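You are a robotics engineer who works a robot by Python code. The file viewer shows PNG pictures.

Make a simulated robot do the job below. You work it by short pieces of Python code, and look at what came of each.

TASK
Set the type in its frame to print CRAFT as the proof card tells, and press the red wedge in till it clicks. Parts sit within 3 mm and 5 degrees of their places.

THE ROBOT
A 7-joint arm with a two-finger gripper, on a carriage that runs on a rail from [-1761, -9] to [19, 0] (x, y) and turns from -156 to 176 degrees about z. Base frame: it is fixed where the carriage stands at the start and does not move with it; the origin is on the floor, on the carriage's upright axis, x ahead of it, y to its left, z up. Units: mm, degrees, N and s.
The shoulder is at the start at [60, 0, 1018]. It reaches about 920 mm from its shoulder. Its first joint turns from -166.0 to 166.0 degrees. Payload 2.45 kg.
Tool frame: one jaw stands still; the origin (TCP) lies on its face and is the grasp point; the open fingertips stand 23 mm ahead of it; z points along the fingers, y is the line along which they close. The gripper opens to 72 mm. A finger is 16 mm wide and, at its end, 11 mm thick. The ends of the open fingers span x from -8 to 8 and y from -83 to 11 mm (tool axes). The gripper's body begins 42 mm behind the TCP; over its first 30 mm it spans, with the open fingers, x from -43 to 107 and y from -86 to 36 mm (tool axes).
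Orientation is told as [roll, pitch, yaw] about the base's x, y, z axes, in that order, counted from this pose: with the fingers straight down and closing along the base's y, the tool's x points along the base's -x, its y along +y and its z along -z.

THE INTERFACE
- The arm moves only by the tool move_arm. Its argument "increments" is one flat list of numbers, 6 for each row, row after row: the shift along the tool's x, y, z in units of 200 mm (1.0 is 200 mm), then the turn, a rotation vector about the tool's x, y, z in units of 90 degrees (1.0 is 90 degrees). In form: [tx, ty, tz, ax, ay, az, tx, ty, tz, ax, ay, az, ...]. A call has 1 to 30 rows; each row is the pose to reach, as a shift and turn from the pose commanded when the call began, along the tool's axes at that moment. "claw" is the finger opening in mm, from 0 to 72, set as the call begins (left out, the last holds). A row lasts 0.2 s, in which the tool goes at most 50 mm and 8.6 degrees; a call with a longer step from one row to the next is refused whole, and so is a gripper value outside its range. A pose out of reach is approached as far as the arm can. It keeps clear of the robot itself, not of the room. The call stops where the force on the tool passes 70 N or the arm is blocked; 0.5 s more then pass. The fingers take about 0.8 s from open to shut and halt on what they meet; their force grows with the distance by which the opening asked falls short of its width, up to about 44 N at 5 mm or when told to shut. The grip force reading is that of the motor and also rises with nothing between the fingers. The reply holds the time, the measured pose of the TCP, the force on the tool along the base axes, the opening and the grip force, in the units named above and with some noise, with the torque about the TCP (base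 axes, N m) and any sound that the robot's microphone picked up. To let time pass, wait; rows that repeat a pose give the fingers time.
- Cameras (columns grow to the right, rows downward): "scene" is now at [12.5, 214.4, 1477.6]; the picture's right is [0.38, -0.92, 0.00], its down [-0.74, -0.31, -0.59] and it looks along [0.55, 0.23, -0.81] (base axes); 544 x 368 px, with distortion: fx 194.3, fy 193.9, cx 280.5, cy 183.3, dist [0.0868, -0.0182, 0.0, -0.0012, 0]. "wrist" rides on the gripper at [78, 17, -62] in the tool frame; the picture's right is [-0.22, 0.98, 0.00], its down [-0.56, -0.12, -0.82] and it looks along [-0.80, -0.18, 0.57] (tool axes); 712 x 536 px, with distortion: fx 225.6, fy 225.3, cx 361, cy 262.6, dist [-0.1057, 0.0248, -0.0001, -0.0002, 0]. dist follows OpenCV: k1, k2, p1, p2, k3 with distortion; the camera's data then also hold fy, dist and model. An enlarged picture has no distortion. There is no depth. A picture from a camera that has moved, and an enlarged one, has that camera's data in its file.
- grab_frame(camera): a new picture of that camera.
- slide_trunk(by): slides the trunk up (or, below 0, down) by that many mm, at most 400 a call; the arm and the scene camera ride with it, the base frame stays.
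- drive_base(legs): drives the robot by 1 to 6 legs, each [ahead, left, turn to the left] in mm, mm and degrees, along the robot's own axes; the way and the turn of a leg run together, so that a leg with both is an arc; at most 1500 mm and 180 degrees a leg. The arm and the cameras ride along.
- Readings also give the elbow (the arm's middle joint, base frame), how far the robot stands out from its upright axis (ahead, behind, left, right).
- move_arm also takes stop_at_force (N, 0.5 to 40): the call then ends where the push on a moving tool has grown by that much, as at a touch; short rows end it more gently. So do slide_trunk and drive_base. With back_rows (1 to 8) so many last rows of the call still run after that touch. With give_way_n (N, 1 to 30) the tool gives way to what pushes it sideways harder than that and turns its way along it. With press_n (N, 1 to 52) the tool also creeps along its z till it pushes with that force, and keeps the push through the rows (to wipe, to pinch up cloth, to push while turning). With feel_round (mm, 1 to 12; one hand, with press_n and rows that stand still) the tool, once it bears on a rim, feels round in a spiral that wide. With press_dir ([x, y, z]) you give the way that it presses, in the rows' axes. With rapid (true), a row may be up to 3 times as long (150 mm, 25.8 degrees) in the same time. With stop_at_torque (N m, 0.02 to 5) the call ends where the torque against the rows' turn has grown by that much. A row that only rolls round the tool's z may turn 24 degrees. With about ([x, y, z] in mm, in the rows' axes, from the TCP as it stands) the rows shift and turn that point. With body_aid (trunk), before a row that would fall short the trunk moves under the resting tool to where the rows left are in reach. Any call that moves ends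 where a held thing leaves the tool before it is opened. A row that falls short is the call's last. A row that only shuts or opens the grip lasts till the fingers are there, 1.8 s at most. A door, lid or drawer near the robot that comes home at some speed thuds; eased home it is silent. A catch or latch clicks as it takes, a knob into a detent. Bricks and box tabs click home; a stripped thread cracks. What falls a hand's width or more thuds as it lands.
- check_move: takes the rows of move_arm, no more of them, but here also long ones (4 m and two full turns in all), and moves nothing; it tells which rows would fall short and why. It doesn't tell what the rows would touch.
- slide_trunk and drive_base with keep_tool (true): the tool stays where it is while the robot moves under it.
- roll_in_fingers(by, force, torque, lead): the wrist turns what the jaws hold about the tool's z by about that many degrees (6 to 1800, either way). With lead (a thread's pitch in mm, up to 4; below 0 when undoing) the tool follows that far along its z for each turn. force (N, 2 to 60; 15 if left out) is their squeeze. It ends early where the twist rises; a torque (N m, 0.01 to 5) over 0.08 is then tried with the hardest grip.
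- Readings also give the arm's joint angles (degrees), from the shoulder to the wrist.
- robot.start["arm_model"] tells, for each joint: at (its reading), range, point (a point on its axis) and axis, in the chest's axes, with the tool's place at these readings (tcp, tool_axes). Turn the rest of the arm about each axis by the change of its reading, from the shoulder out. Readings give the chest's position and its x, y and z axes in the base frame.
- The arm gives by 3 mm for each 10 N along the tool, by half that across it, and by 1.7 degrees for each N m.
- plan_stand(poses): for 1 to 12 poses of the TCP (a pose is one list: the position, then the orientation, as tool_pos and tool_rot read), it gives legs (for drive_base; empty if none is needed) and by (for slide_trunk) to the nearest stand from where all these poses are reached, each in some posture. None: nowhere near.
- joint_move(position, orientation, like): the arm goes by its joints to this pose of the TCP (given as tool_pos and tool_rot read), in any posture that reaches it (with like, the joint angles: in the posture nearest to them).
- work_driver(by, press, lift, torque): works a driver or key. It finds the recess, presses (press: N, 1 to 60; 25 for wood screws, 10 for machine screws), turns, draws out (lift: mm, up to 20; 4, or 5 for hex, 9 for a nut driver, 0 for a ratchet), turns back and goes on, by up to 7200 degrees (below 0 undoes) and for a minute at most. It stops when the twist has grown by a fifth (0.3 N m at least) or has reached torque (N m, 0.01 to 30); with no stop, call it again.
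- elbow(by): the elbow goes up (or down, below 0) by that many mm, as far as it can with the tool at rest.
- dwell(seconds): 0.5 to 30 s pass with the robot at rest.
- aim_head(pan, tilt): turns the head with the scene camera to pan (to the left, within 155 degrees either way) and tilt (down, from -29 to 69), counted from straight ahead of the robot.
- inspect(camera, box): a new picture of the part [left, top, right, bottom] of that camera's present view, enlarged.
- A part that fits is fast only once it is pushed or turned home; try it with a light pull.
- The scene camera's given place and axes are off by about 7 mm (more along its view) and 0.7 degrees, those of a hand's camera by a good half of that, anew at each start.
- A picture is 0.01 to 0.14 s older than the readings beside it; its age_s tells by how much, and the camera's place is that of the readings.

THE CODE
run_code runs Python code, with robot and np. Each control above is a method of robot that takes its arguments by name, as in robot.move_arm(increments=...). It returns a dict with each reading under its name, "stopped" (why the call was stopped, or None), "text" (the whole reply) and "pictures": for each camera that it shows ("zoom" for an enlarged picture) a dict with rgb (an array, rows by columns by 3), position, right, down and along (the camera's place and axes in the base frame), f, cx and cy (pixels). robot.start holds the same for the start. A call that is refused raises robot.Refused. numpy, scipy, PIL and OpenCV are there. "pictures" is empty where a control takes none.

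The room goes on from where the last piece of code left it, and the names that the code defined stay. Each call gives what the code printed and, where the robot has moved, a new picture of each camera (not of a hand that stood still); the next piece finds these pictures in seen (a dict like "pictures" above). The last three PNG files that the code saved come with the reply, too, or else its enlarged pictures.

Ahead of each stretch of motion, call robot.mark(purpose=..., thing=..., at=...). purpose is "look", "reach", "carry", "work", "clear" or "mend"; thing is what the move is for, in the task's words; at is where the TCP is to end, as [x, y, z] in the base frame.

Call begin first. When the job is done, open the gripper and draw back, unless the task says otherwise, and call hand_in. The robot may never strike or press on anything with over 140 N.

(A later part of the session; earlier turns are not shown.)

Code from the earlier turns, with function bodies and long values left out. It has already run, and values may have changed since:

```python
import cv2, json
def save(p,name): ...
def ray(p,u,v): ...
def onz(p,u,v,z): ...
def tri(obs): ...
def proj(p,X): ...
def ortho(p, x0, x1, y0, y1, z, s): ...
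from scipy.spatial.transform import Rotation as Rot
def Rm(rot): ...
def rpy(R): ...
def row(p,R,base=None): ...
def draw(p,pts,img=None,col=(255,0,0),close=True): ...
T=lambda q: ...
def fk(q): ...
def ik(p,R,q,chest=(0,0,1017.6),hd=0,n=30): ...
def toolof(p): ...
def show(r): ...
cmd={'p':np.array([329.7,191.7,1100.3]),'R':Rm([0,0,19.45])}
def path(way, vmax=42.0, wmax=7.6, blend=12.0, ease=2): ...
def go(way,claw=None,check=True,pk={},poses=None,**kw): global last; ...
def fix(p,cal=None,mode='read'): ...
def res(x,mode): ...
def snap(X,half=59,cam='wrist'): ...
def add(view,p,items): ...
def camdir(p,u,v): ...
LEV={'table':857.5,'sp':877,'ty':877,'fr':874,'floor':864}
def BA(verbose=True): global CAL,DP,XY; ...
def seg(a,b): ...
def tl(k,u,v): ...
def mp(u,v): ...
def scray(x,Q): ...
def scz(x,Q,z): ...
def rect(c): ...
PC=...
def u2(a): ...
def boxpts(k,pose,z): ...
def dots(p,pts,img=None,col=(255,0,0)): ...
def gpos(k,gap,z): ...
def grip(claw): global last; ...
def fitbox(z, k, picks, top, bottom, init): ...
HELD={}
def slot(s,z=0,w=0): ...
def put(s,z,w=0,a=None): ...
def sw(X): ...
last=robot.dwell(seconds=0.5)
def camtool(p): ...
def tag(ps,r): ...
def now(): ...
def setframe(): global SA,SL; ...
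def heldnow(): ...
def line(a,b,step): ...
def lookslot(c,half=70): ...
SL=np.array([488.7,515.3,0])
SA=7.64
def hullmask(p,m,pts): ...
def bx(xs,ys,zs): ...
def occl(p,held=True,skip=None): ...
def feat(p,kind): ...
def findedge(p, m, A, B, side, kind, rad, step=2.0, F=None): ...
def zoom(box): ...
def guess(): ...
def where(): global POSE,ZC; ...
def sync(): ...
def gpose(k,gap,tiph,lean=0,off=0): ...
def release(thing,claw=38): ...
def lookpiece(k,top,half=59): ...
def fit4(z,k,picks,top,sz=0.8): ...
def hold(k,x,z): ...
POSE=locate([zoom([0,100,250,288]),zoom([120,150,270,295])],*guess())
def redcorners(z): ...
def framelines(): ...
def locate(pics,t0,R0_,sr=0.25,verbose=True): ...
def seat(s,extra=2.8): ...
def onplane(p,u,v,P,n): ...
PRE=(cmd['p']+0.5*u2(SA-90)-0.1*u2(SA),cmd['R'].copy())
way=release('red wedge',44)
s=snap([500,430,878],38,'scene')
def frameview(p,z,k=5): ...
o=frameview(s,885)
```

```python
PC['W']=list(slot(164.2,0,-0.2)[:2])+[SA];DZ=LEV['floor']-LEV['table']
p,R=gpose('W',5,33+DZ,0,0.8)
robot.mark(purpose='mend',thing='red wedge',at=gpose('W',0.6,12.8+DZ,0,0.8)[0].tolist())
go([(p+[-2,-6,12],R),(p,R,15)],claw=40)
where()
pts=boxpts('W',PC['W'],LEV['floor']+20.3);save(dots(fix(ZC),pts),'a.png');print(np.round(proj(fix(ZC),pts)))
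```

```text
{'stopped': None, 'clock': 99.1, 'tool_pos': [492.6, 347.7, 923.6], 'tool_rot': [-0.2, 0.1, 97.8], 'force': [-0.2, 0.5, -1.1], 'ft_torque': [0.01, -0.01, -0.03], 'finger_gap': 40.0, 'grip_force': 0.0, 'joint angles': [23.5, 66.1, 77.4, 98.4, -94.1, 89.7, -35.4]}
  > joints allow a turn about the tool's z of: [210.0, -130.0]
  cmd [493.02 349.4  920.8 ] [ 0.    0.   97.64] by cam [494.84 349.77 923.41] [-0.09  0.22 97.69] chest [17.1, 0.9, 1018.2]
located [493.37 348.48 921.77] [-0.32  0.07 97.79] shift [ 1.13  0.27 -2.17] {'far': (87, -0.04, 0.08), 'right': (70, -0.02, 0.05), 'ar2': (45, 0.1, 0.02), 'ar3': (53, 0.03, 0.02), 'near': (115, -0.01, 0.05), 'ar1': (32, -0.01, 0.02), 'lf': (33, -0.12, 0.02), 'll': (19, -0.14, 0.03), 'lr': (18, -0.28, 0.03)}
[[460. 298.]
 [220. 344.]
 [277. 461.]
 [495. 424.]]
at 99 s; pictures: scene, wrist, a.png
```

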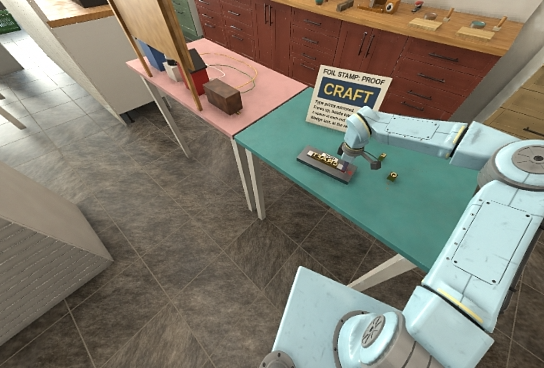

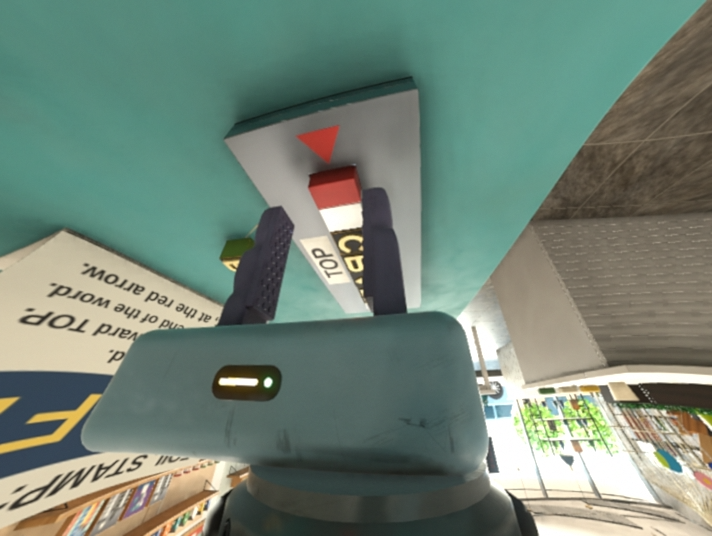

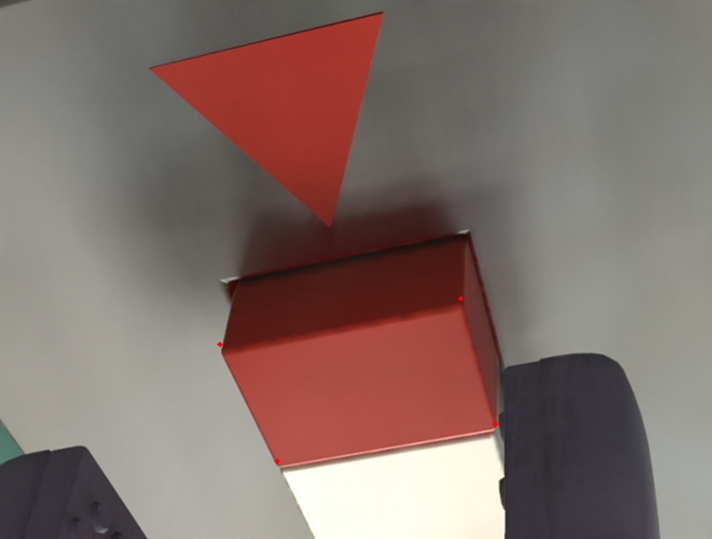

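```python
x=fit4(ZC,'W',[(0,'t',462,303),(1,'t',221,351),(2,'t',279,467),(3,'t',498,429)],LEV['floor']+20.3,.4);print(sw(x))
PC['W']=[x[0],x[1],SA];sync()
robot.mark(purpose='mend',thing='red wedge',at=gpose('W',0.6,12.8+DZ,0,0.8)[0].tolist())
go(None,poses=[gpose('W',g,h+DZ,0,0.8) for g,h in((4.5,28),(4,23),(3.2,18),(2.2,14),(1.0,12.6))],stop_at_force=5)
where();rel=POSE[1].T@(np.r_[x[:2],LEV['floor']]-POSE[0]);print('wedge in tool',rel)
assert not last['stopped'] and -14.6<rel[1] and -2.5<rel[0]<0.8
grip(21)
where();HELD.update(k='W',p=np.array([rel[0],-12.9,rel[2]]),R=POSE[1].T@Rot.from_euler('z',SA,degrees=True).as_matrix())
PRE=(cmd['p'].copy(),cmd['R'].copy())
go(None,poses=[(PRE[0]+[0,0,d],PRE[1]) for d in(1.6,1.6,1.6)]);c=where()
```

```text
W fit [510.17 353.02   8.1    0.34] px [-0.5  0.8  0.8 -0.1  0.7 -0.6 -0.9 -0.6  1.3]
[163.7  -0.3]
{'stopped': None, 'clock': 100.6, 'tool_pos': [494.4, 350.5, 903.7], 'tool_rot': [0.0, -0.3, 97.9], 'force': [0.0, 0.5, 0.0], 'ft_torque': [-0.02, -0.04, -0.02], 'finger_gap': 40.0, 'grip_force': 0.1, 'joint angles': [23.0, 68.4, 76.8, 97.9, -95.7, 88.9, -34.9]}
  > joints allow a turn about the tool's z of: [210.0, -130.0]
  cmd [496.82 350.42 900.4 ] [ 0.    0.   97.64] by cam [498.76 352.55 902.3 ] [ 0.17 -0.14 97.86] chest [16.9, 1.0, 1016.7]
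located [497.13 351.57 902.11] [-0.02 -0.34 97.77] shift [ 2.03  0.57 -1.33] {'far': (59, -0.01, 0.08), 'right': (80, -0.06, 0.04), 'ar2': (40, 0.12, 0.01), 'ar3': (57, -0.0, 0.02), 'near': (95, 0.01, 0.04), 'ar1': (30, 0.06, 0.03), 'lf': (35, -0.08, 0.02), 'll': (18, -0.05, 0.03), 'lr': (18, -0.35, 0.07)}
wedge in tool [  0.55 -13.1   37.31]
{'stopped': None, 'clock': 101.3, 'tool_pos': [494.8, 350.2, 903.7], 'tool_rot': [0.0, -0.3, 97.9], 'force': [1.1, 0.5, 0.5], 'ft_torque': [0.0, -0.03, 0.02], 'finger_gap': 24.5, 'grip_force': 28.4, 'joint angles': [23.1, 68.4, 76.8, 97.9, -95.7, 88.8, -34.9]}
  > mean force: [0.47, -0.28, 0.06]
  > joints allow a turn about the tool's z of: [210.0, -130.0]
located [497.49 351.29 902.03] [-0.11 -0.31 97.76] shift [ 2.    0.56 -1.4 ] {'far': (43, 0.07, 0.08), 'right': (81, -0.05, 0.06), 'ar2': (39, 0.13, 0.02), 'ar3': (56, -0.01, 0.02), 'near': (94, 0.0, 0.03), 'ar1': (30, 0.08, 0.02), 'lf': (12, -0.07, 0.02), 'll': (17, -0.0, 0.03)}
{'stopped': None, 'clock': 102.0, 'tool_pos': [496.7, 351.4, 904.5], 'tool_rot': [0.1, -0.2, 97.9], 'force': [2.1, -1.4, -1.7], 'ft_torque': [-0.04, -0.02, -0.02], 'finger_gap': 24.5, 'grip_force': 28.1, 'joint angles': [23.0, 68.3, 76.8, 97.9, -95.7, 88.9, -34.9]}
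  > mean force: [1.1, -1.79, -0.96]
  > joints allow a turn about the tool's z of: [210.0, -130.0]
  cmd [496.82 350.42 902.  ] [ 0.    0.   97.64] by cam [498.94 352.75 903.2 ] [ 0.18  0.01 97.68] chest [17.1, 0.9, 1016.7]
located [497.36 351.49 902.64] [-0.12 -0.22 97.72] shift [ 1.03 -0.06 -1.65] {'far': (44, 0.07, 0.07), 'right': (80, -0.05, 0.05), 'ar2': (40, 0.13, 0.02), 'ar3': (56, -0.0, 0.02), 'near': (95, -0.0, 0.03), 'ar1': (30, 0.07, 0.02), 'lf': (12, -0.06, 0.02), 'll': (18, -0.02, 0.03)}
held: s,w [163.89  -0.22] z 865.35 rpy [-0.09 -0.    7.6 ]
at 102 s; pictures: scene, wrist, a.png
```

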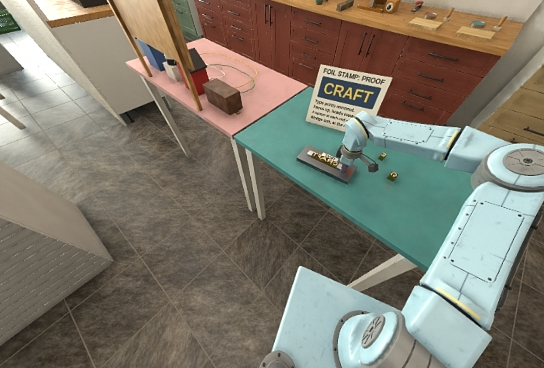

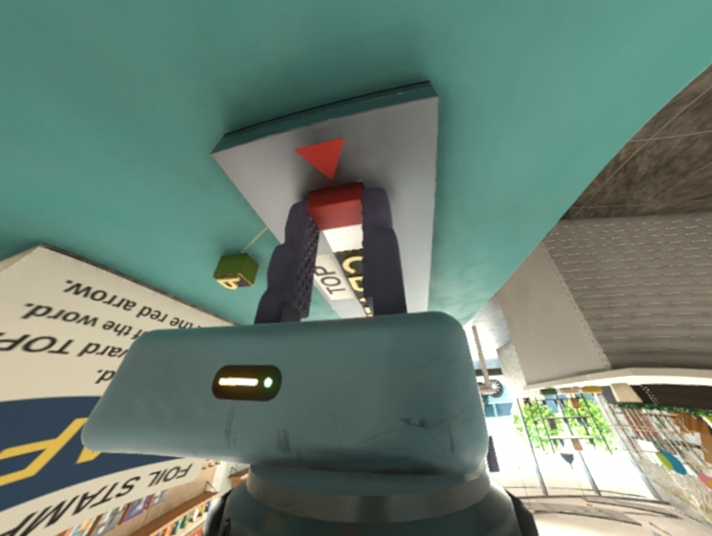

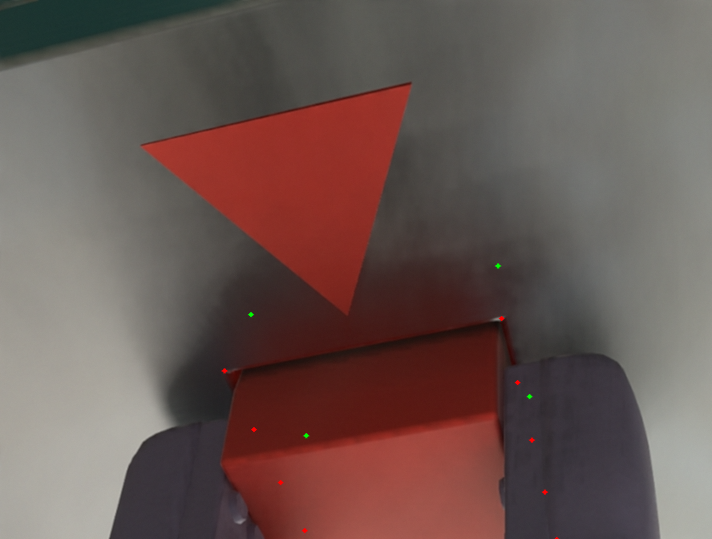

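```python
robot.mark(purpose='mend',thing='red wedge',at=(cmd['p']+[0,0,13]).tolist())
b0=cmd['p']+0.3*u2(SA-90)+0.2*u2(SA)
go(None,poses=[(b0+[0,0,d],cmd['R']) for d in(.8,1.8,4,7,10,12.5)],stop_at_force=4);c=where()
```

```text
{'stopped': None, 'clock': 103.6, 'tool_pos': [496.5, 351.3, 918.5], 'tool_rot': [0.0, -0.3, 97.9], 'force': [-0.2, -0.5, 0.0], 'ft_torque': [0.05, 0.03, -0.04], 'finger_gap': 24.5, 'grip_force': 28.2, 'joint angles': [23.2, 67.0, 77.3, 97.5, -94.4, 89.6, -35.9]}
  > joints allow a turn about the tool's z of: [210.0, -130.0]
  cmd [497.06 350.15 914.5 ] [ 0.    0.   97.64] by cam [499.   351.95 917.42] [ 0.23 -0.1  97.65] chest [16.9, 1.0, 1016.7]
located [497.32 351.21 915.78] [-0.09 -0.37 97.77] shift [ 1.06  0.1  -2.63] {'far': (62, 0.02, 0.07), 'right': (68, -0.02, 0.06), 'ar2': (42, 0.11, 0.02), 'ar3': (48, 0.01, 0.02), 'near': (111, -0.01, 0.03), 'ar1': (29, 0.05, 0.01), 'lf': (11, -0.1, 0.02), 'll': (19, -0.06, 0.03)}
held: s,w [164.06  -0.31] z 878.48 rpy [0.05 0.02 7.66]
at 104 s; pictures: scene, wrist, a.png
```

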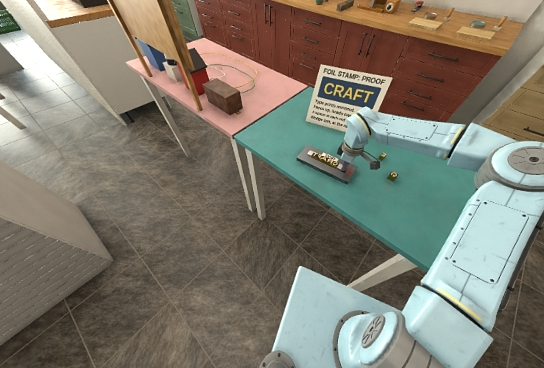

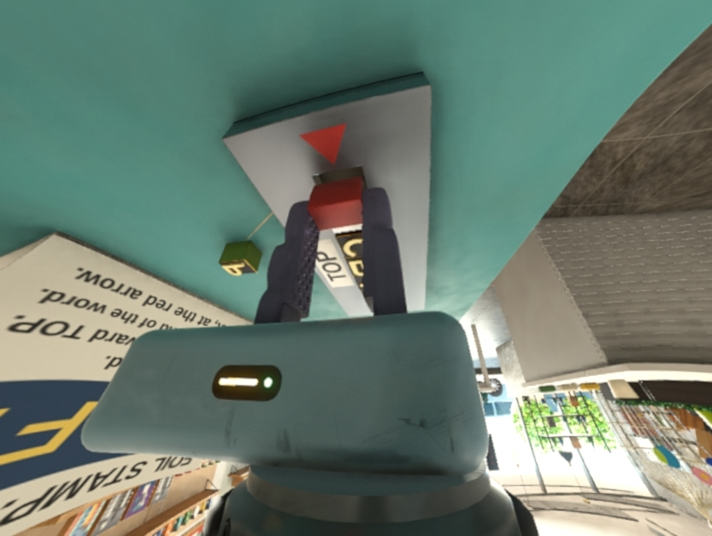

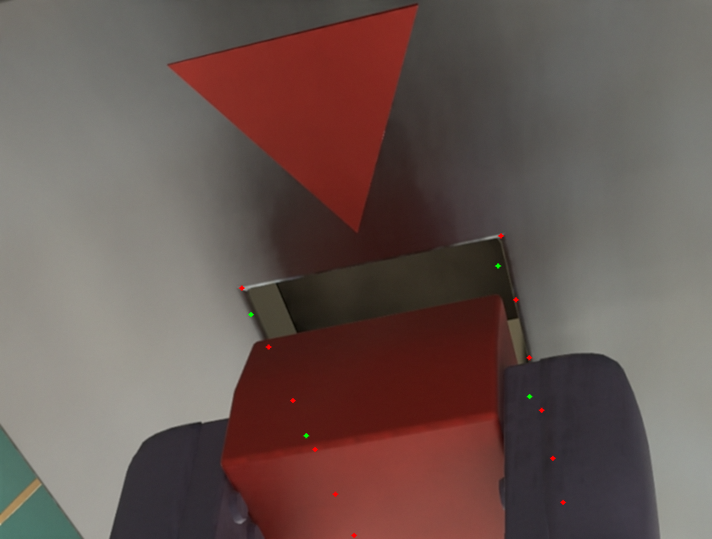

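```python
robot.mark(purpose='mend',thing='red wedge',at=put(164,864.8)[0].tolist())
b0=cmd['p']+0.25*u2(SA)-0.2*u2(SA-90);Rw=cmd['R'].copy()
atz=lambda z:(np.r_[b0[:2],z],Rw)
go(None,poses=[atz(z) for z in(912.3,909.8,907.2,904.6,902)],stop_at_force=5);c=where()
assert not last['stopped'] and c[2]<868
go(None,poses=[atz(z) for z in(900.2,898.5,897,895.5,894,892.5)],stop_at_force=30);c=where()
```

```text
{'stopped': "stopped in row 5: the force on the tool changed by as much as was asked; the commanded pose now lies on the row's line, as far along as the tool got", 'clock': 105.1, 'tool_pos': [495.8, 352.7, 911.0], 'tool_rot': [-0.1, -0.3, 97.9], 'force': [0.7, 0.4, 1.9], 'ft_torque': [0.0, 0.0, -0.01], 'finger_gap': 24.5, 'grip_force': 28.1, 'joint angles': [22.9, 67.4, 76.7, 97.6, -94.6, 88.9, -35.4]}
  > joints allow a turn about the tool's z of: [210.0, -130.0]
  > stopped in row 5: the force on the tool changed by as much as was asked; the commanded pose now lies on the row's line, as far along as the tool got
  cmd [495.8 352.7 911. ] [ 0.    0.   97.64] by cam [498.9  353.51 909.81] [ 0.17 -0.22 97.76] chest [16.9, 1.0, 1016.7]
located [497.18 352.24 909.31] [-0.13 -0.32 97.76] shift [ 1.31 -0.34 -1.53] {'far': (55, 0.04, 0.07), 'right': (72, -0.02, 0.06), 'ar2': (44, 0.1, 0.02), 'ar3': (56, 0.02, 0.02), 'near': (103, -0.01, 0.04), 'ar1': (30, 0.07, 0.02), 'lf': (11, -0.07, 0.02), 'll': (19, -0.04, 0.04)}
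held: s,w [163.05  -0.29] z 872.03 rpy [ 0.01 -0.02  7.64]
Traceback (most recent call last):
  File "code69", line 6, in <module>
    assert not last['stopped'] and c[2]<868
           ^^^^^^^^^^^^^^^^^^^^^^^^^^^^^^^^
AssertionError
at 105 s; pictures: scene, wrist, a.png
```

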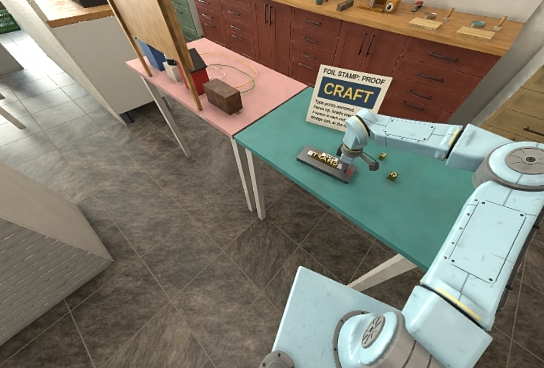

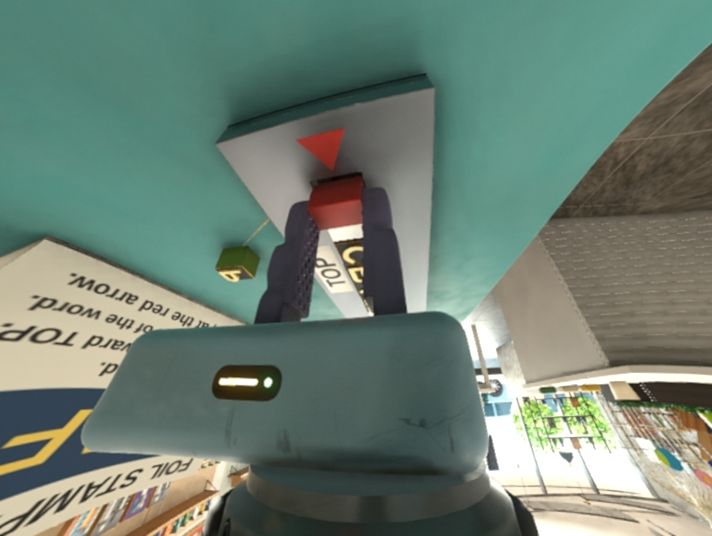

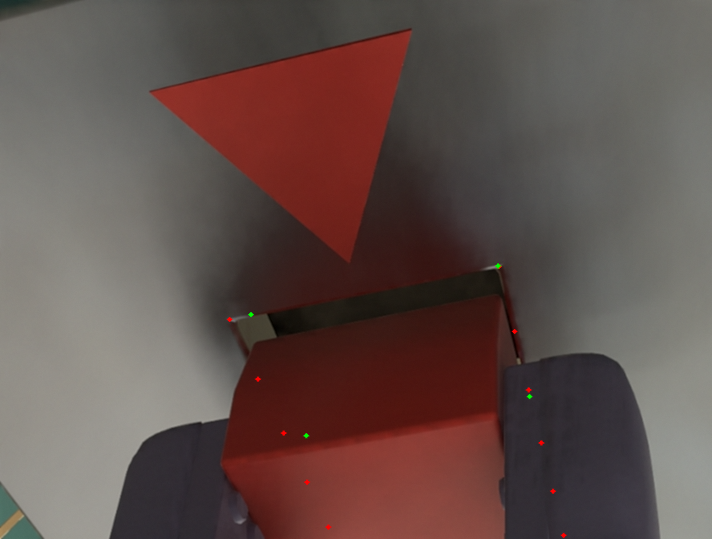

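```python
s=snap(slot(155,882),14,'scene');save(s,'b.png')
z=zoom([285,185,400,271]);z['tp'],z['tR']=POSE
pts=boxpts('S2',list(slot(144.5,0,.3)[:2])+[SA],LEV['floor']+19.4);save(dots(fix(z),pts),'a.png');print(np.round(proj(fix(z),pts)))
for y in(0,-24.5):
    q=POSE[0]+POSE[1]@[-8,y,23];print(sw(q),q[2])
```

```text
[[507. 176.]
 [228. 221.]
 [298. 360.]
 [546. 325.]]
[154.61 -13.24] 886.3559324448916
[154.56  11.26] 886.4128969515242
at 105 s; pictures: b.png, a.png
```

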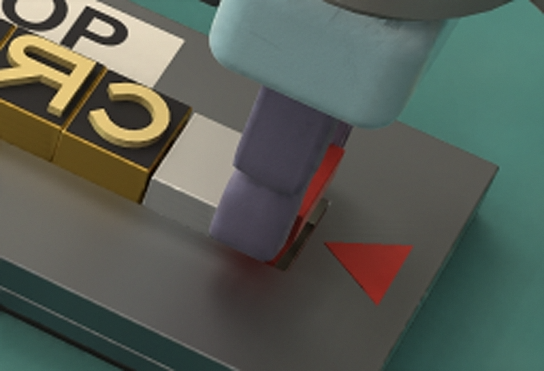

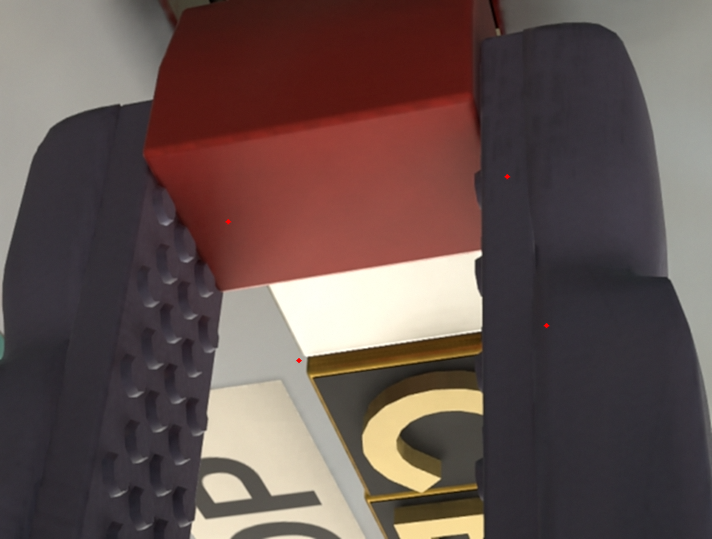

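```python
sync()
b0=cmd['p']+1.25*u2(SA-90)+0.15*u2(SA);Rw=cmd['R'].copy()
go(None,poses=[atz(z) for z in(909.9,908.3,906.3,904.3,902.6)],stop_at_force=6);c=where()
assert not last['stopped'] and c[2]<868
go(None,poses=[atz(z) for z in(901,899.5,898,896.5,895,894)],stop_at_force=30);c=where()
```

```text
{'stopped': "stopped in row 4: the force on the tool changed by as much as was asked; the commanded pose now lies on the row's line, as far along as the tool got", 'clock': 106.5, 'tool_pos': [496.3, 350.8, 910.4], 'tool_rot': [-0.1, -0.3, 97.9], 'force': [0.4, -0.6, 1.3], 'ft_torque': [0.02, -0.01, 0.0], 'finger_gap': 24.5, 'grip_force': 28.6, 'joint angles': [23.0, 67.3, 76.6, 97.6, -94.4, 88.7, -35.4]}
  > joints allow a turn about the tool's z of: [210.0, -130.0]
  > stopped in row 4: the force on the tool changed by as much as was asked; the commanded pose now lies on the row's line, as far along as the tool got
  cmd [496.3 350.8 910.4] [-0.13 -0.32 97.76] by cam [499.59 352.92 909.66] [ 0.19 -0.04 97.77] chest [16.9, 1.0, 1016.7]
located [497.75 351.34 909.32] [-0.12 -0.31 97.75] shift [ 1.29  0.01 -1.16] {'far': (53, 0.04, 0.07), 'right': (74, -0.03, 0.06), 'ar2': (43, 0.11, 0.02), 'ar3': (55, 0.01, 0.02), 'near': (102, -0.01, 0.04), 'ar1': (30, 0.07, 0.01), 'lf': (11, -0.09, 0.02), 'll': (19, -0.04, 0.02), 'lr': (1, -0.29, 0.0)}
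held: s,w [164.03   0.15] z 872.03 rpy [-0.   -0.    7.63]
Traceback (most recent call last):
  File "code71", line 5, in <module>
    assert not last['stopped'] and c[2]<868
           ^^^^^^^^^^^^^^^^^^^^^^^^^^^^^^^^
AssertionError
at 106 s; pictures: scene, wrist, a.png
```

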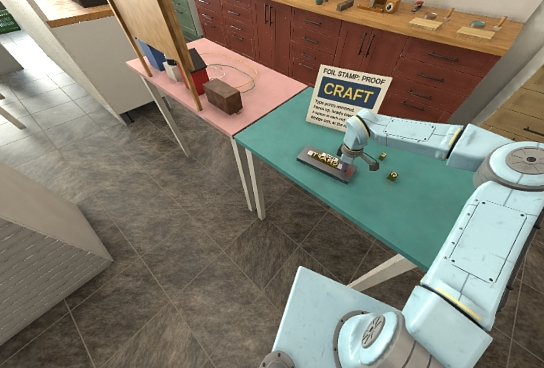

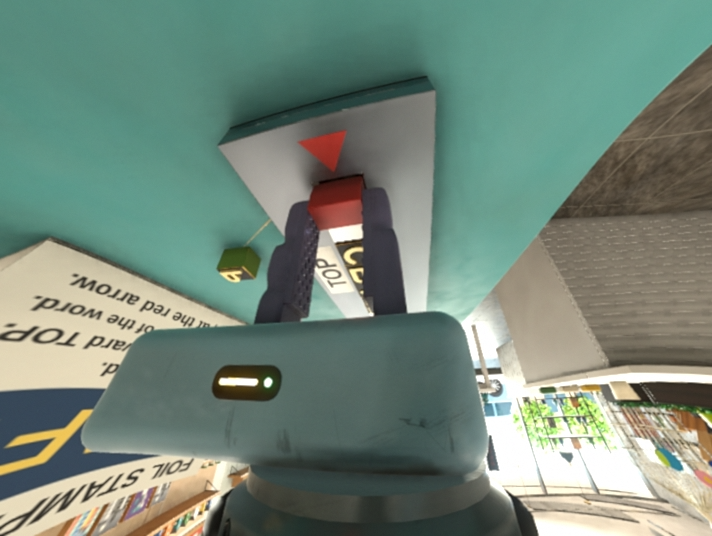

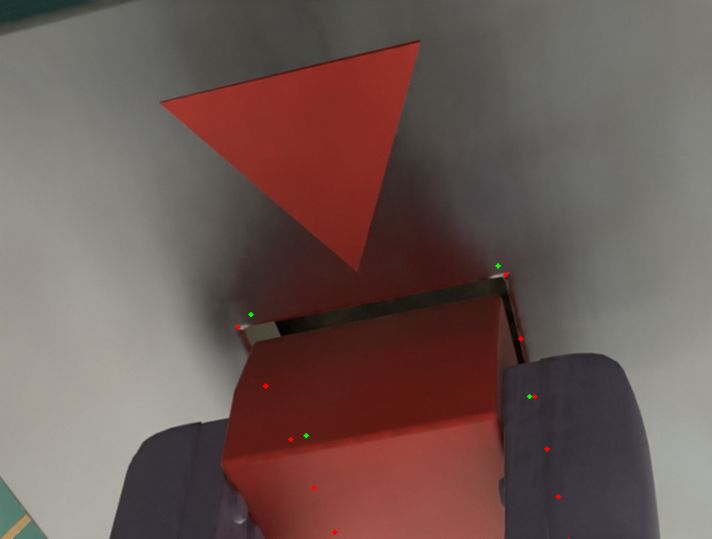

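```python
sync()
b0=cmd['p']-0.15*u2(SA);Rw=cmd['R'].copy();es=u2(SA-90)
at2=lambda ds,z:(np.r_[(b0+ds*es)[:2],z],Rw)
go(None,poses=[at2(0.9,910.5),at2(1.5,910.0),at2(1.5,908.4),at2(1.3,906.8),at2(0.9,904.8),at2(0.5,903.0)],stop_at_force=7);c=where()
```

```text
{'stopped': None, 'clock': 108.1, 'tool_pos': [495.9, 349.5, 903.8], 'tool_rot': [0.0, -0.3, 98.0], 'force': [-0.8, 1.7, 0.2], 'ft_torque': [0.01, 0.02, -0.01], 'finger_gap': 24.5, 'grip_force': 28.2, 'joint angles': [23.1, 67.8, 76.2, 98.0, -94.7, 87.9, -35.0]}
  > joints allow a turn about the tool's z of: [210.0, -130.0]
  cmd [497.67 350.83 903.  ] [-0.12 -0.31 97.75] by cam [500.29 351.91 903.33] [ 0.15 -0.01 97.88] chest [16.9, 1.1, 1016.7]
located [497.73 350.48 902.8 ] [-0.07 -0.39 97.83] shift [ 1.11  0.3  -1.21] {'far': (43, 0.05, 0.07), 'right': (82, -0.06, 0.06), 'ar2': (38, 0.14, 0.02), 'ar3': (56, -0.01, 0.02), 'near': (94, -0.0, 0.03), 'ar1': (29, 0.09, 0.02), 'lf': (12, -0.07, 0.02), 'll': (18, -0.03, 0.03)}
held: s,w [164.81  -0.02] z 865.5 rpy [0.08 0.04 7.72]
at 108 s; pictures: scene, wrist, a.png
```

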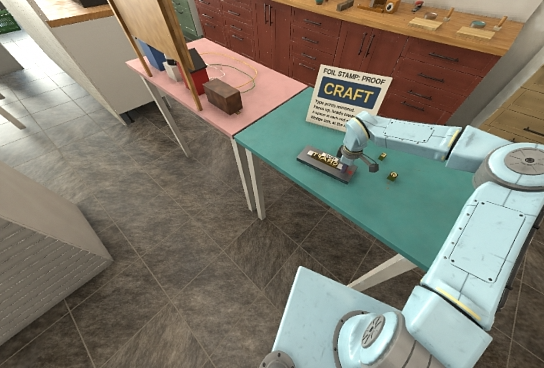

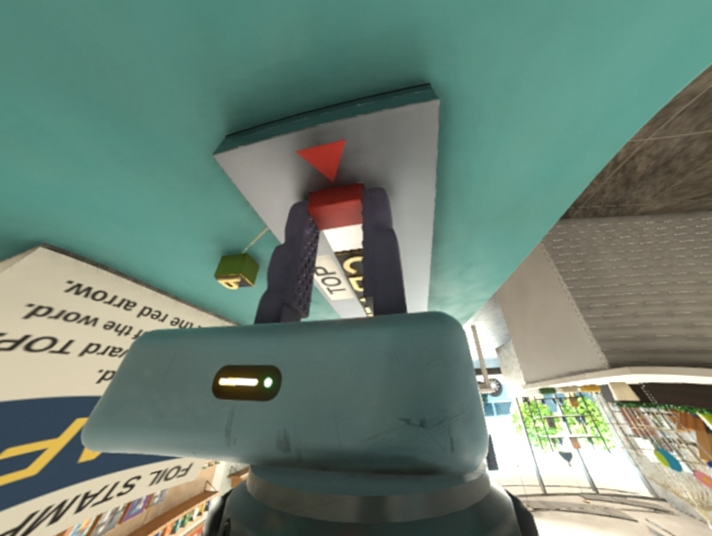

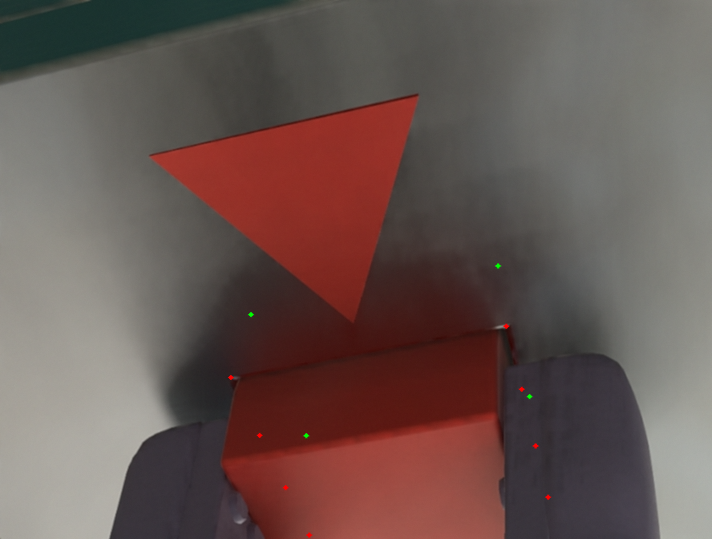

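```python
robot.mark(purpose='work',thing='red wedge',at=at2(.2,902)[0].tolist())
b0=b0-0.25*u2(SA)
go(None,poses=[at2(0.2,z) for z in(901.5,900,898.5,897,895.5,894)],stop_at_force=30);c=where()
```

```text
{'stopped': None, 'clock': 109.6, 'tool_pos': [496.2, 351.3, 902.1], 'tool_rot': [-0.3, -0.4, 97.9], 'force': [1.7, 3.8, 17.3], 'ft_torque': [-0.03, -0.05, 0.04], 'finger_gap': 24.5, 'grip_force': 28.3, 'joint angles': [22.9, 67.9, 75.9, 98.1, -95.0, 87.4, -34.4]}
  > joints allow a turn about the tool's z of: [210.0, -130.0]
  > heard: snap
  cmd [497.38 351.09 894.  ] [-0.12 -0.31 97.75] by cam [499.51 352.51 900.67] [-0.1  -0.27 97.82] chest [16.4, 0.7, 1016.9]
located [497.27 351.28 900.74] [-0.34 -0.4  97.79] shift [ 0.9  -0.1  -1.07] {'far': (42, 0.06, 0.07), 'right': (82, -0.04, 0.06), 'ar2': (37, 0.14, 0.02), 'ar3': (57, -0.01, 0.02), 'near': (92, -0.0, 0.03), 'ar1': (30, 0.08, 0.02), 'lf': (11, -0.07, 0.02), 'll': (18, -0.01, 0.02)}
held: s,w [163.95  -0.19] z 863.5 rpy [ 0.09 -0.23  7.68]
at 110 s; pictures: scene, wrist, a.png
```

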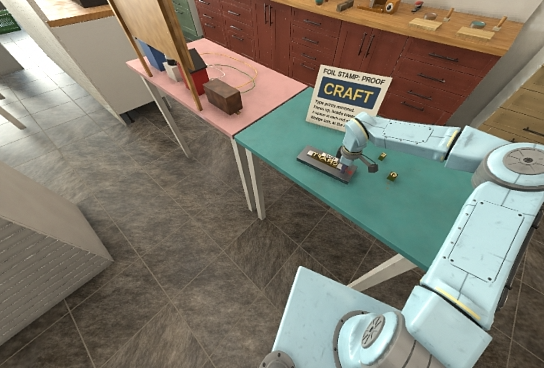

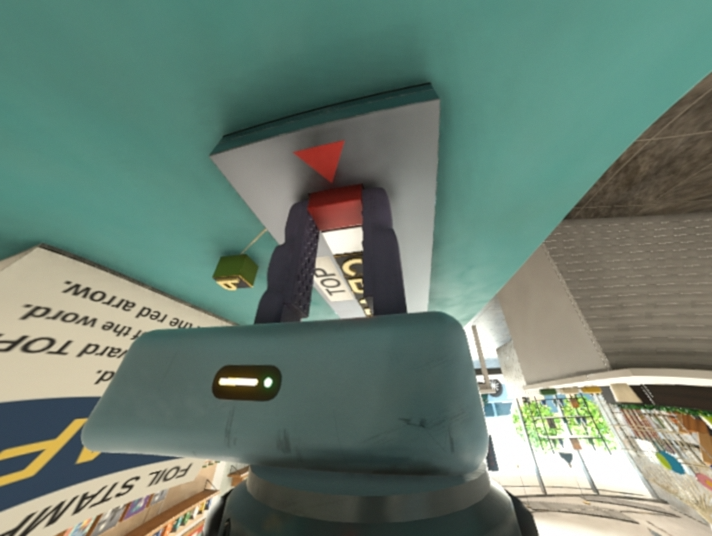

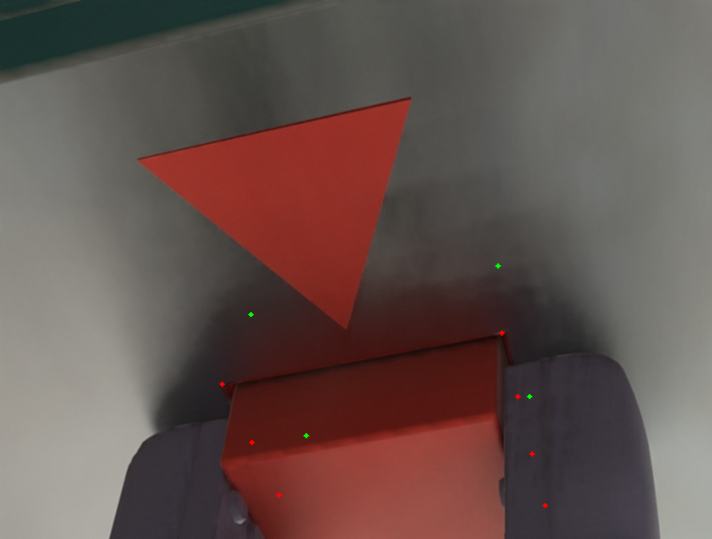

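```python
robot.mark(purpose='work',thing='red wedge',at=at2(.1,902.3)[0].tolist())
go(None,poses=[at2(0.1,z) for z in(897.5,900.5,902.3,902.3,902.3)]);c=where()
```

```text
{'stopped': None, 'clock': 110.7, 'tool_pos': [496.2, 350.1, 904.4], 'tool_rot': [0.0, -0.4, 97.9], 'force': [-0.1, 2.5, -0.3], 'ft_torque': [0.05, 0.0, 0.03], 'finger_gap': 24.5, 'grip_force': 28.6, 'joint angles': [23.1, 67.5, 75.9, 98.1, -94.3, 87.5, -34.8]}
  > mean force: [0.29, 2.04, -0.32]
  > joints allow a turn about the tool's z of: [210.0, -130.0]
  > heard: pop
  cmd [497.37 351.19 902.3 ] [-0.12 -0.31 97.75] by cam [499.01 351.07 902.84] [ 0.25 -0.19 97.77] chest [16.9, 1.1, 1016.7]
located [497.29 350.35 902.82] [-0.1  -0.43 97.82] shift [ 1.17  0.29 -1.24] {'far': (43, 0.06, 0.07), 'right': (83, -0.05, 0.05), 'ar2': (38, 0.14, 0.02), 'ar3': (56, -0.01, 0.02), 'near': (94, -0.01, 0.04), 'ar1': (30, 0.07, 0.02), 'lf': (12, -0.06, 0.02), 'll': (18, -0.02, 0.03)}
held: s,w [164.85  -0.45] z 865.52 rpy [0.12 0.01 7.7 ]
at 111 s; pictures: scene, wrist, a.png
```

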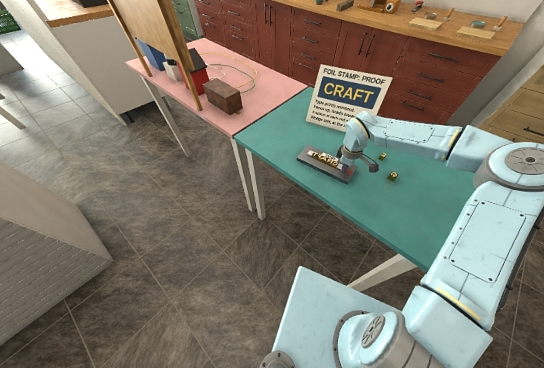

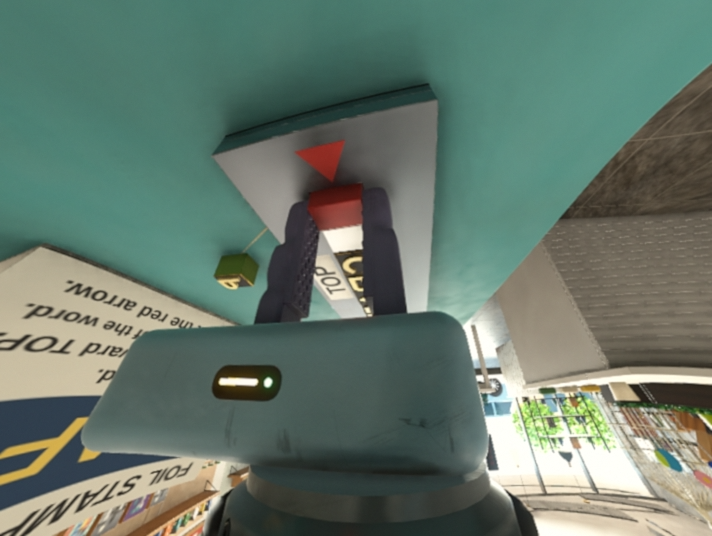

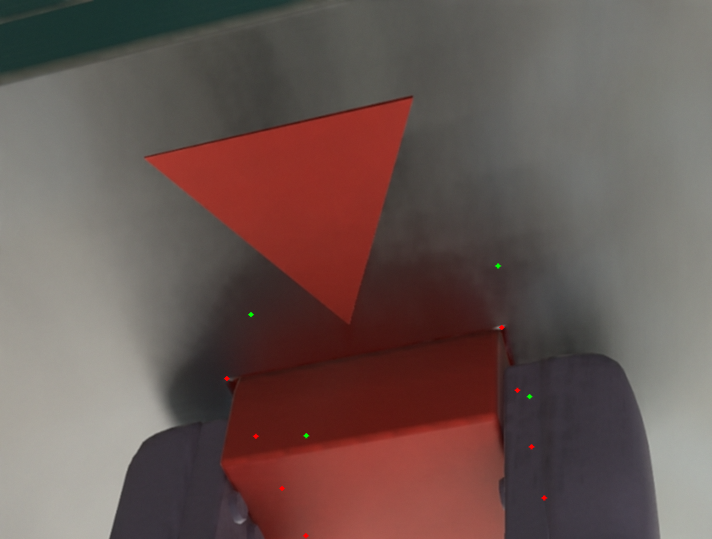

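```python
robot.mark(purpose='mend',thing='red wedge',at=at2(-.6,900.7)[0].tolist())
b0=b0+0.15*u2(SA)
go(None,poses=[at2(0.2,904.8),at2(0.3,907.3)]);c=where()
go(None,poses=[at2(0.1,905),at2(-.2,903)]+[at2(-.6,z) for z in(901,899,897,895,893,891.5)],stop_at_force=32);c=where()
```

```text
{'stopped': None, 'clock': 111.4, 'tool_pos': [496.0, 349.5, 908.8], 'tool_rot': [0.0, -0.3, 97.8], 'force': [0.6, 0.6, -0.3], 'ft_torque': [0.02, -0.02, -0.02], 'finger_gap': 24.5, 'grip_force': 28.3, 'joint angles': [23.1, 67.0, 76.0, 97.8, -93.9, 87.9, -35.2]}
  > joints allow a turn about the tool's z of: [210.0, -130.0]
  cmd [497.55 351.01 907.3 ] [-0.12 -0.31 97.75] by cam [499.59 350.26 909.17] [ 0.07 -0.17 97.7 ] chest [16.9, 1.0, 1016.7]
located [497.98 349.85 907.45] [-0.1  -0.33 97.71] shift [ 1.67  0.49 -1.97] {'far': (49, 0.06, 0.07), 'right': (80, -0.04, 0.06), 'ar2': (41, 0.12, 0.03), 'ar3': (55, 0.0, 0.02), 'near': (100, -0.0, 0.04), 'ar1': (30, 0.08, 0.01), 'lf': (13, -0.08, 0.02), 'll': (18, -0.02, 0.02), 'lr': (1, -0.46, 0.0)}
held: s,w [165.53   0.17] z 870.16 rpy [0.02 0.01 7.59]
{'stopped': None, 'clock': 113.2, 'tool_pos': [496.2, 350.6, 901.3], 'tool_rot': [-0.4, -0.3, 98.0], 'force': [-0.9, 0.4, 23.1], 'ft_torque': [-0.09, -0.16, -0.02], 'finger_gap': 24.5, 'grip_force': 28.3, 'joint angles': [22.9, 68.2, 76.0, 98.1, -95.6, 87.7, -34.2]}
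  > joints allow a turn about the tool's z of: [210.0, -130.0]
  > heard: snap
  cmd [497.43 351.91 891.5 ] [-0.12 -0.31 97.75] by cam [499.31 353.25 901.18] [-0.49 -0.17 97.7 ] chest [16.2, -0.2, 1016.4]
located [497.2  351.3  900.62] [-0.6  -0.36 97.75] shift [ 0.93 -0.1  -1.04] {'far': (41, 0.07, 0.06), 'right': (82, -0.04, 0.06), 'ar2': (37, 0.14, 0.02), 'ar3': (57, -0.01, 0.02), 'near': (91, 0.0, 0.03), 'ar1': (28, 0.08, 0.02), 'lf': (12, -0.06, 0.02), 'll': (18, -0.01, 0.02)}
held: s,w [163.96  -0.09] z 863.44 rpy [ 0.05 -0.49  7.63]
at 113 s; pictures: scene, wrist, a.png
```

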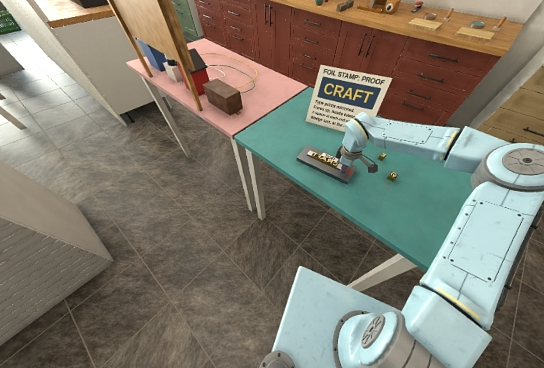

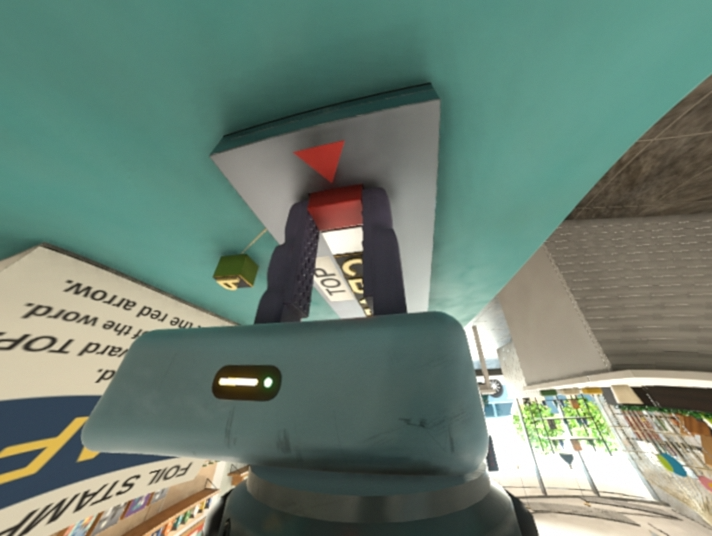

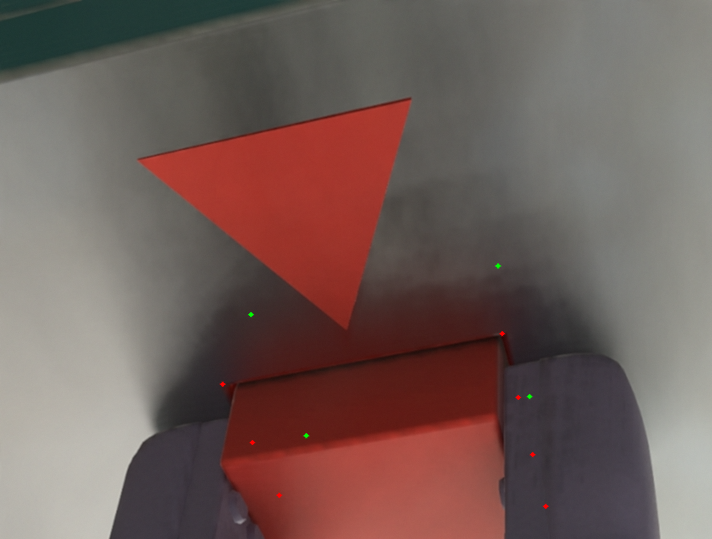

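```python
robot.mark(purpose='work',thing='red wedge',at=at2(-.6,901)[0].tolist())
go(None,poses=[at2(-.6,z) for z in(895,898,899.8,900.6,901.0,901.0,901.0)]);c=where()
```

```text
{'stopped': None, 'clock': 114.7, 'tool_pos': [496.3, 350.6, 901.4], 'tool_rot': [-0.3, -0.3, 97.9], 'force': [-1.1, -0.5, -0.8], 'ft_torque': [0.02, -0.22, -0.02], 'finger_gap': 24.5, 'grip_force': 28.4, 'joint angles': [22.9, 67.9, 75.9, 98.2, -95.1, 87.6, -34.3]}
  > mean force: [-0.34, -0.07, -0.07]
  > joints allow a turn about the tool's z of: [210.0, -130.0]
  cmd [497.43 351.91 901.  ] [-0.12 -0.31 97.75] by cam [499.07 352.27 900.53] [-0.09 -0.17 97.63] chest [16.4, 0.2, 1017.3]
located [497.34 351.35 900.65] [-0.4  -0.34 97.74] shift [ 1.14  0.43 -0.74] {'far': (42, 0.07, 0.07), 'right': (82, -0.05, 0.06), 'ar2': (37, 0.14, 0.02), 'ar3': (57, -0.01, 0.02), 'near': (92, -0.0, 0.03), 'ar1': (29, 0.08, 0.02), 'lf': (12, -0.06, 0.03), 'll': (17, -0.0, 0.03)}
held: s,w [163.95  -0.07] z 863.43 rpy [ 0.02 -0.28  7.62]
at 115 s; pictures: scene, wrist, a.png
```

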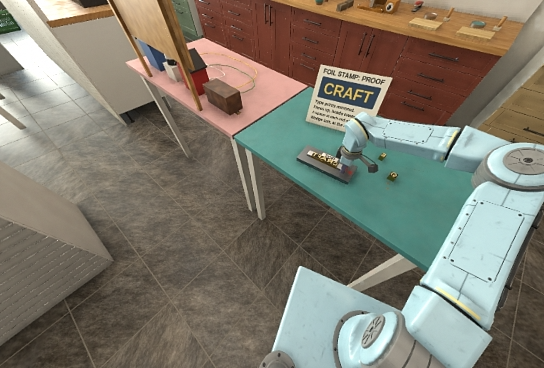

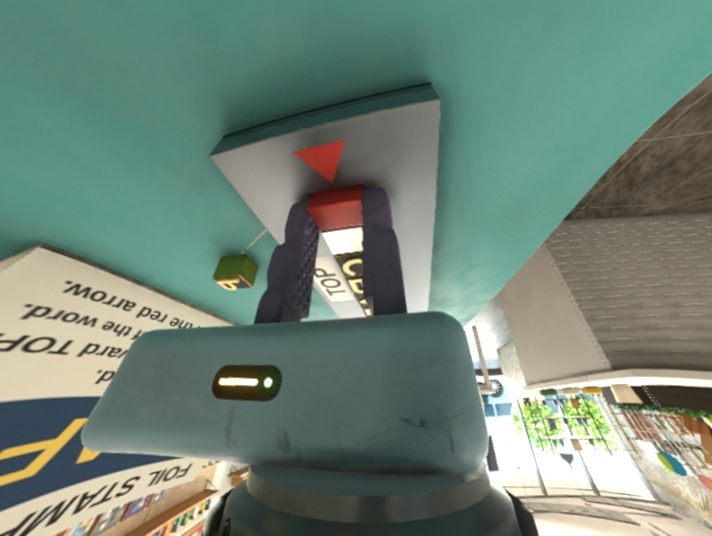

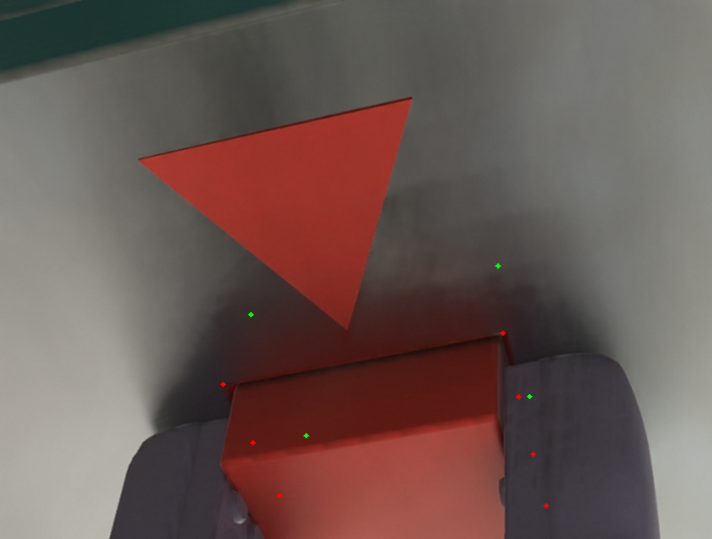

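```python
go(None,poses=[at2(-.6,z) for z in(901.5,901.8,901.8,901.8)]);c=where()
```

```text
{'stopped': None, 'clock': 115.6, 'tool_pos': [496.4, 350.6, 901.4], 'tool_rot': [-0.2, -0.3, 97.9], 'force': [-1.4, -0.4, -3.3], 'ft_torque': [0.02, -0.17, -0.04], 'finger_gap': 24.5, 'grip_force': 28.4, 'joint angles': [22.9, 67.9, 75.9, 98.2, -95.1, 87.6, -34.4]}
  > mean force: [-1.12, -0.23, -3.56]
  > joints allow a turn about the tool's z of: [210.0, -130.0]
  cmd [497.43 351.91 901.8 ] [-0.12 -0.31 97.75] by cam [499.05 352.33 900.47] [-0.04 -0.14 97.61] chest [16.5, 0.3, 1017.4]
located [497.37 351.36 900.67] [-0.35 -0.31 97.72] shift [ 1.13  0.42 -0.71] {'far': (41, 0.07, 0.07), 'right': (82, -0.05, 0.06), 'ar2': (37, 0.14, 0.02), 'ar3': (57, -0.01, 0.02), 'near': (92, -0.0, 0.03), 'ar1': (30, 0.07, 0.02), 'lf': (12, -0.06, 0.02), 'll': (17, -0.0, 0.03)}
held: s,w [163.96  -0.07] z 863.43 rpy [ 0.   -0.24  7.6 ]
at 116 s; pictures: scene, wrist, a.png
```

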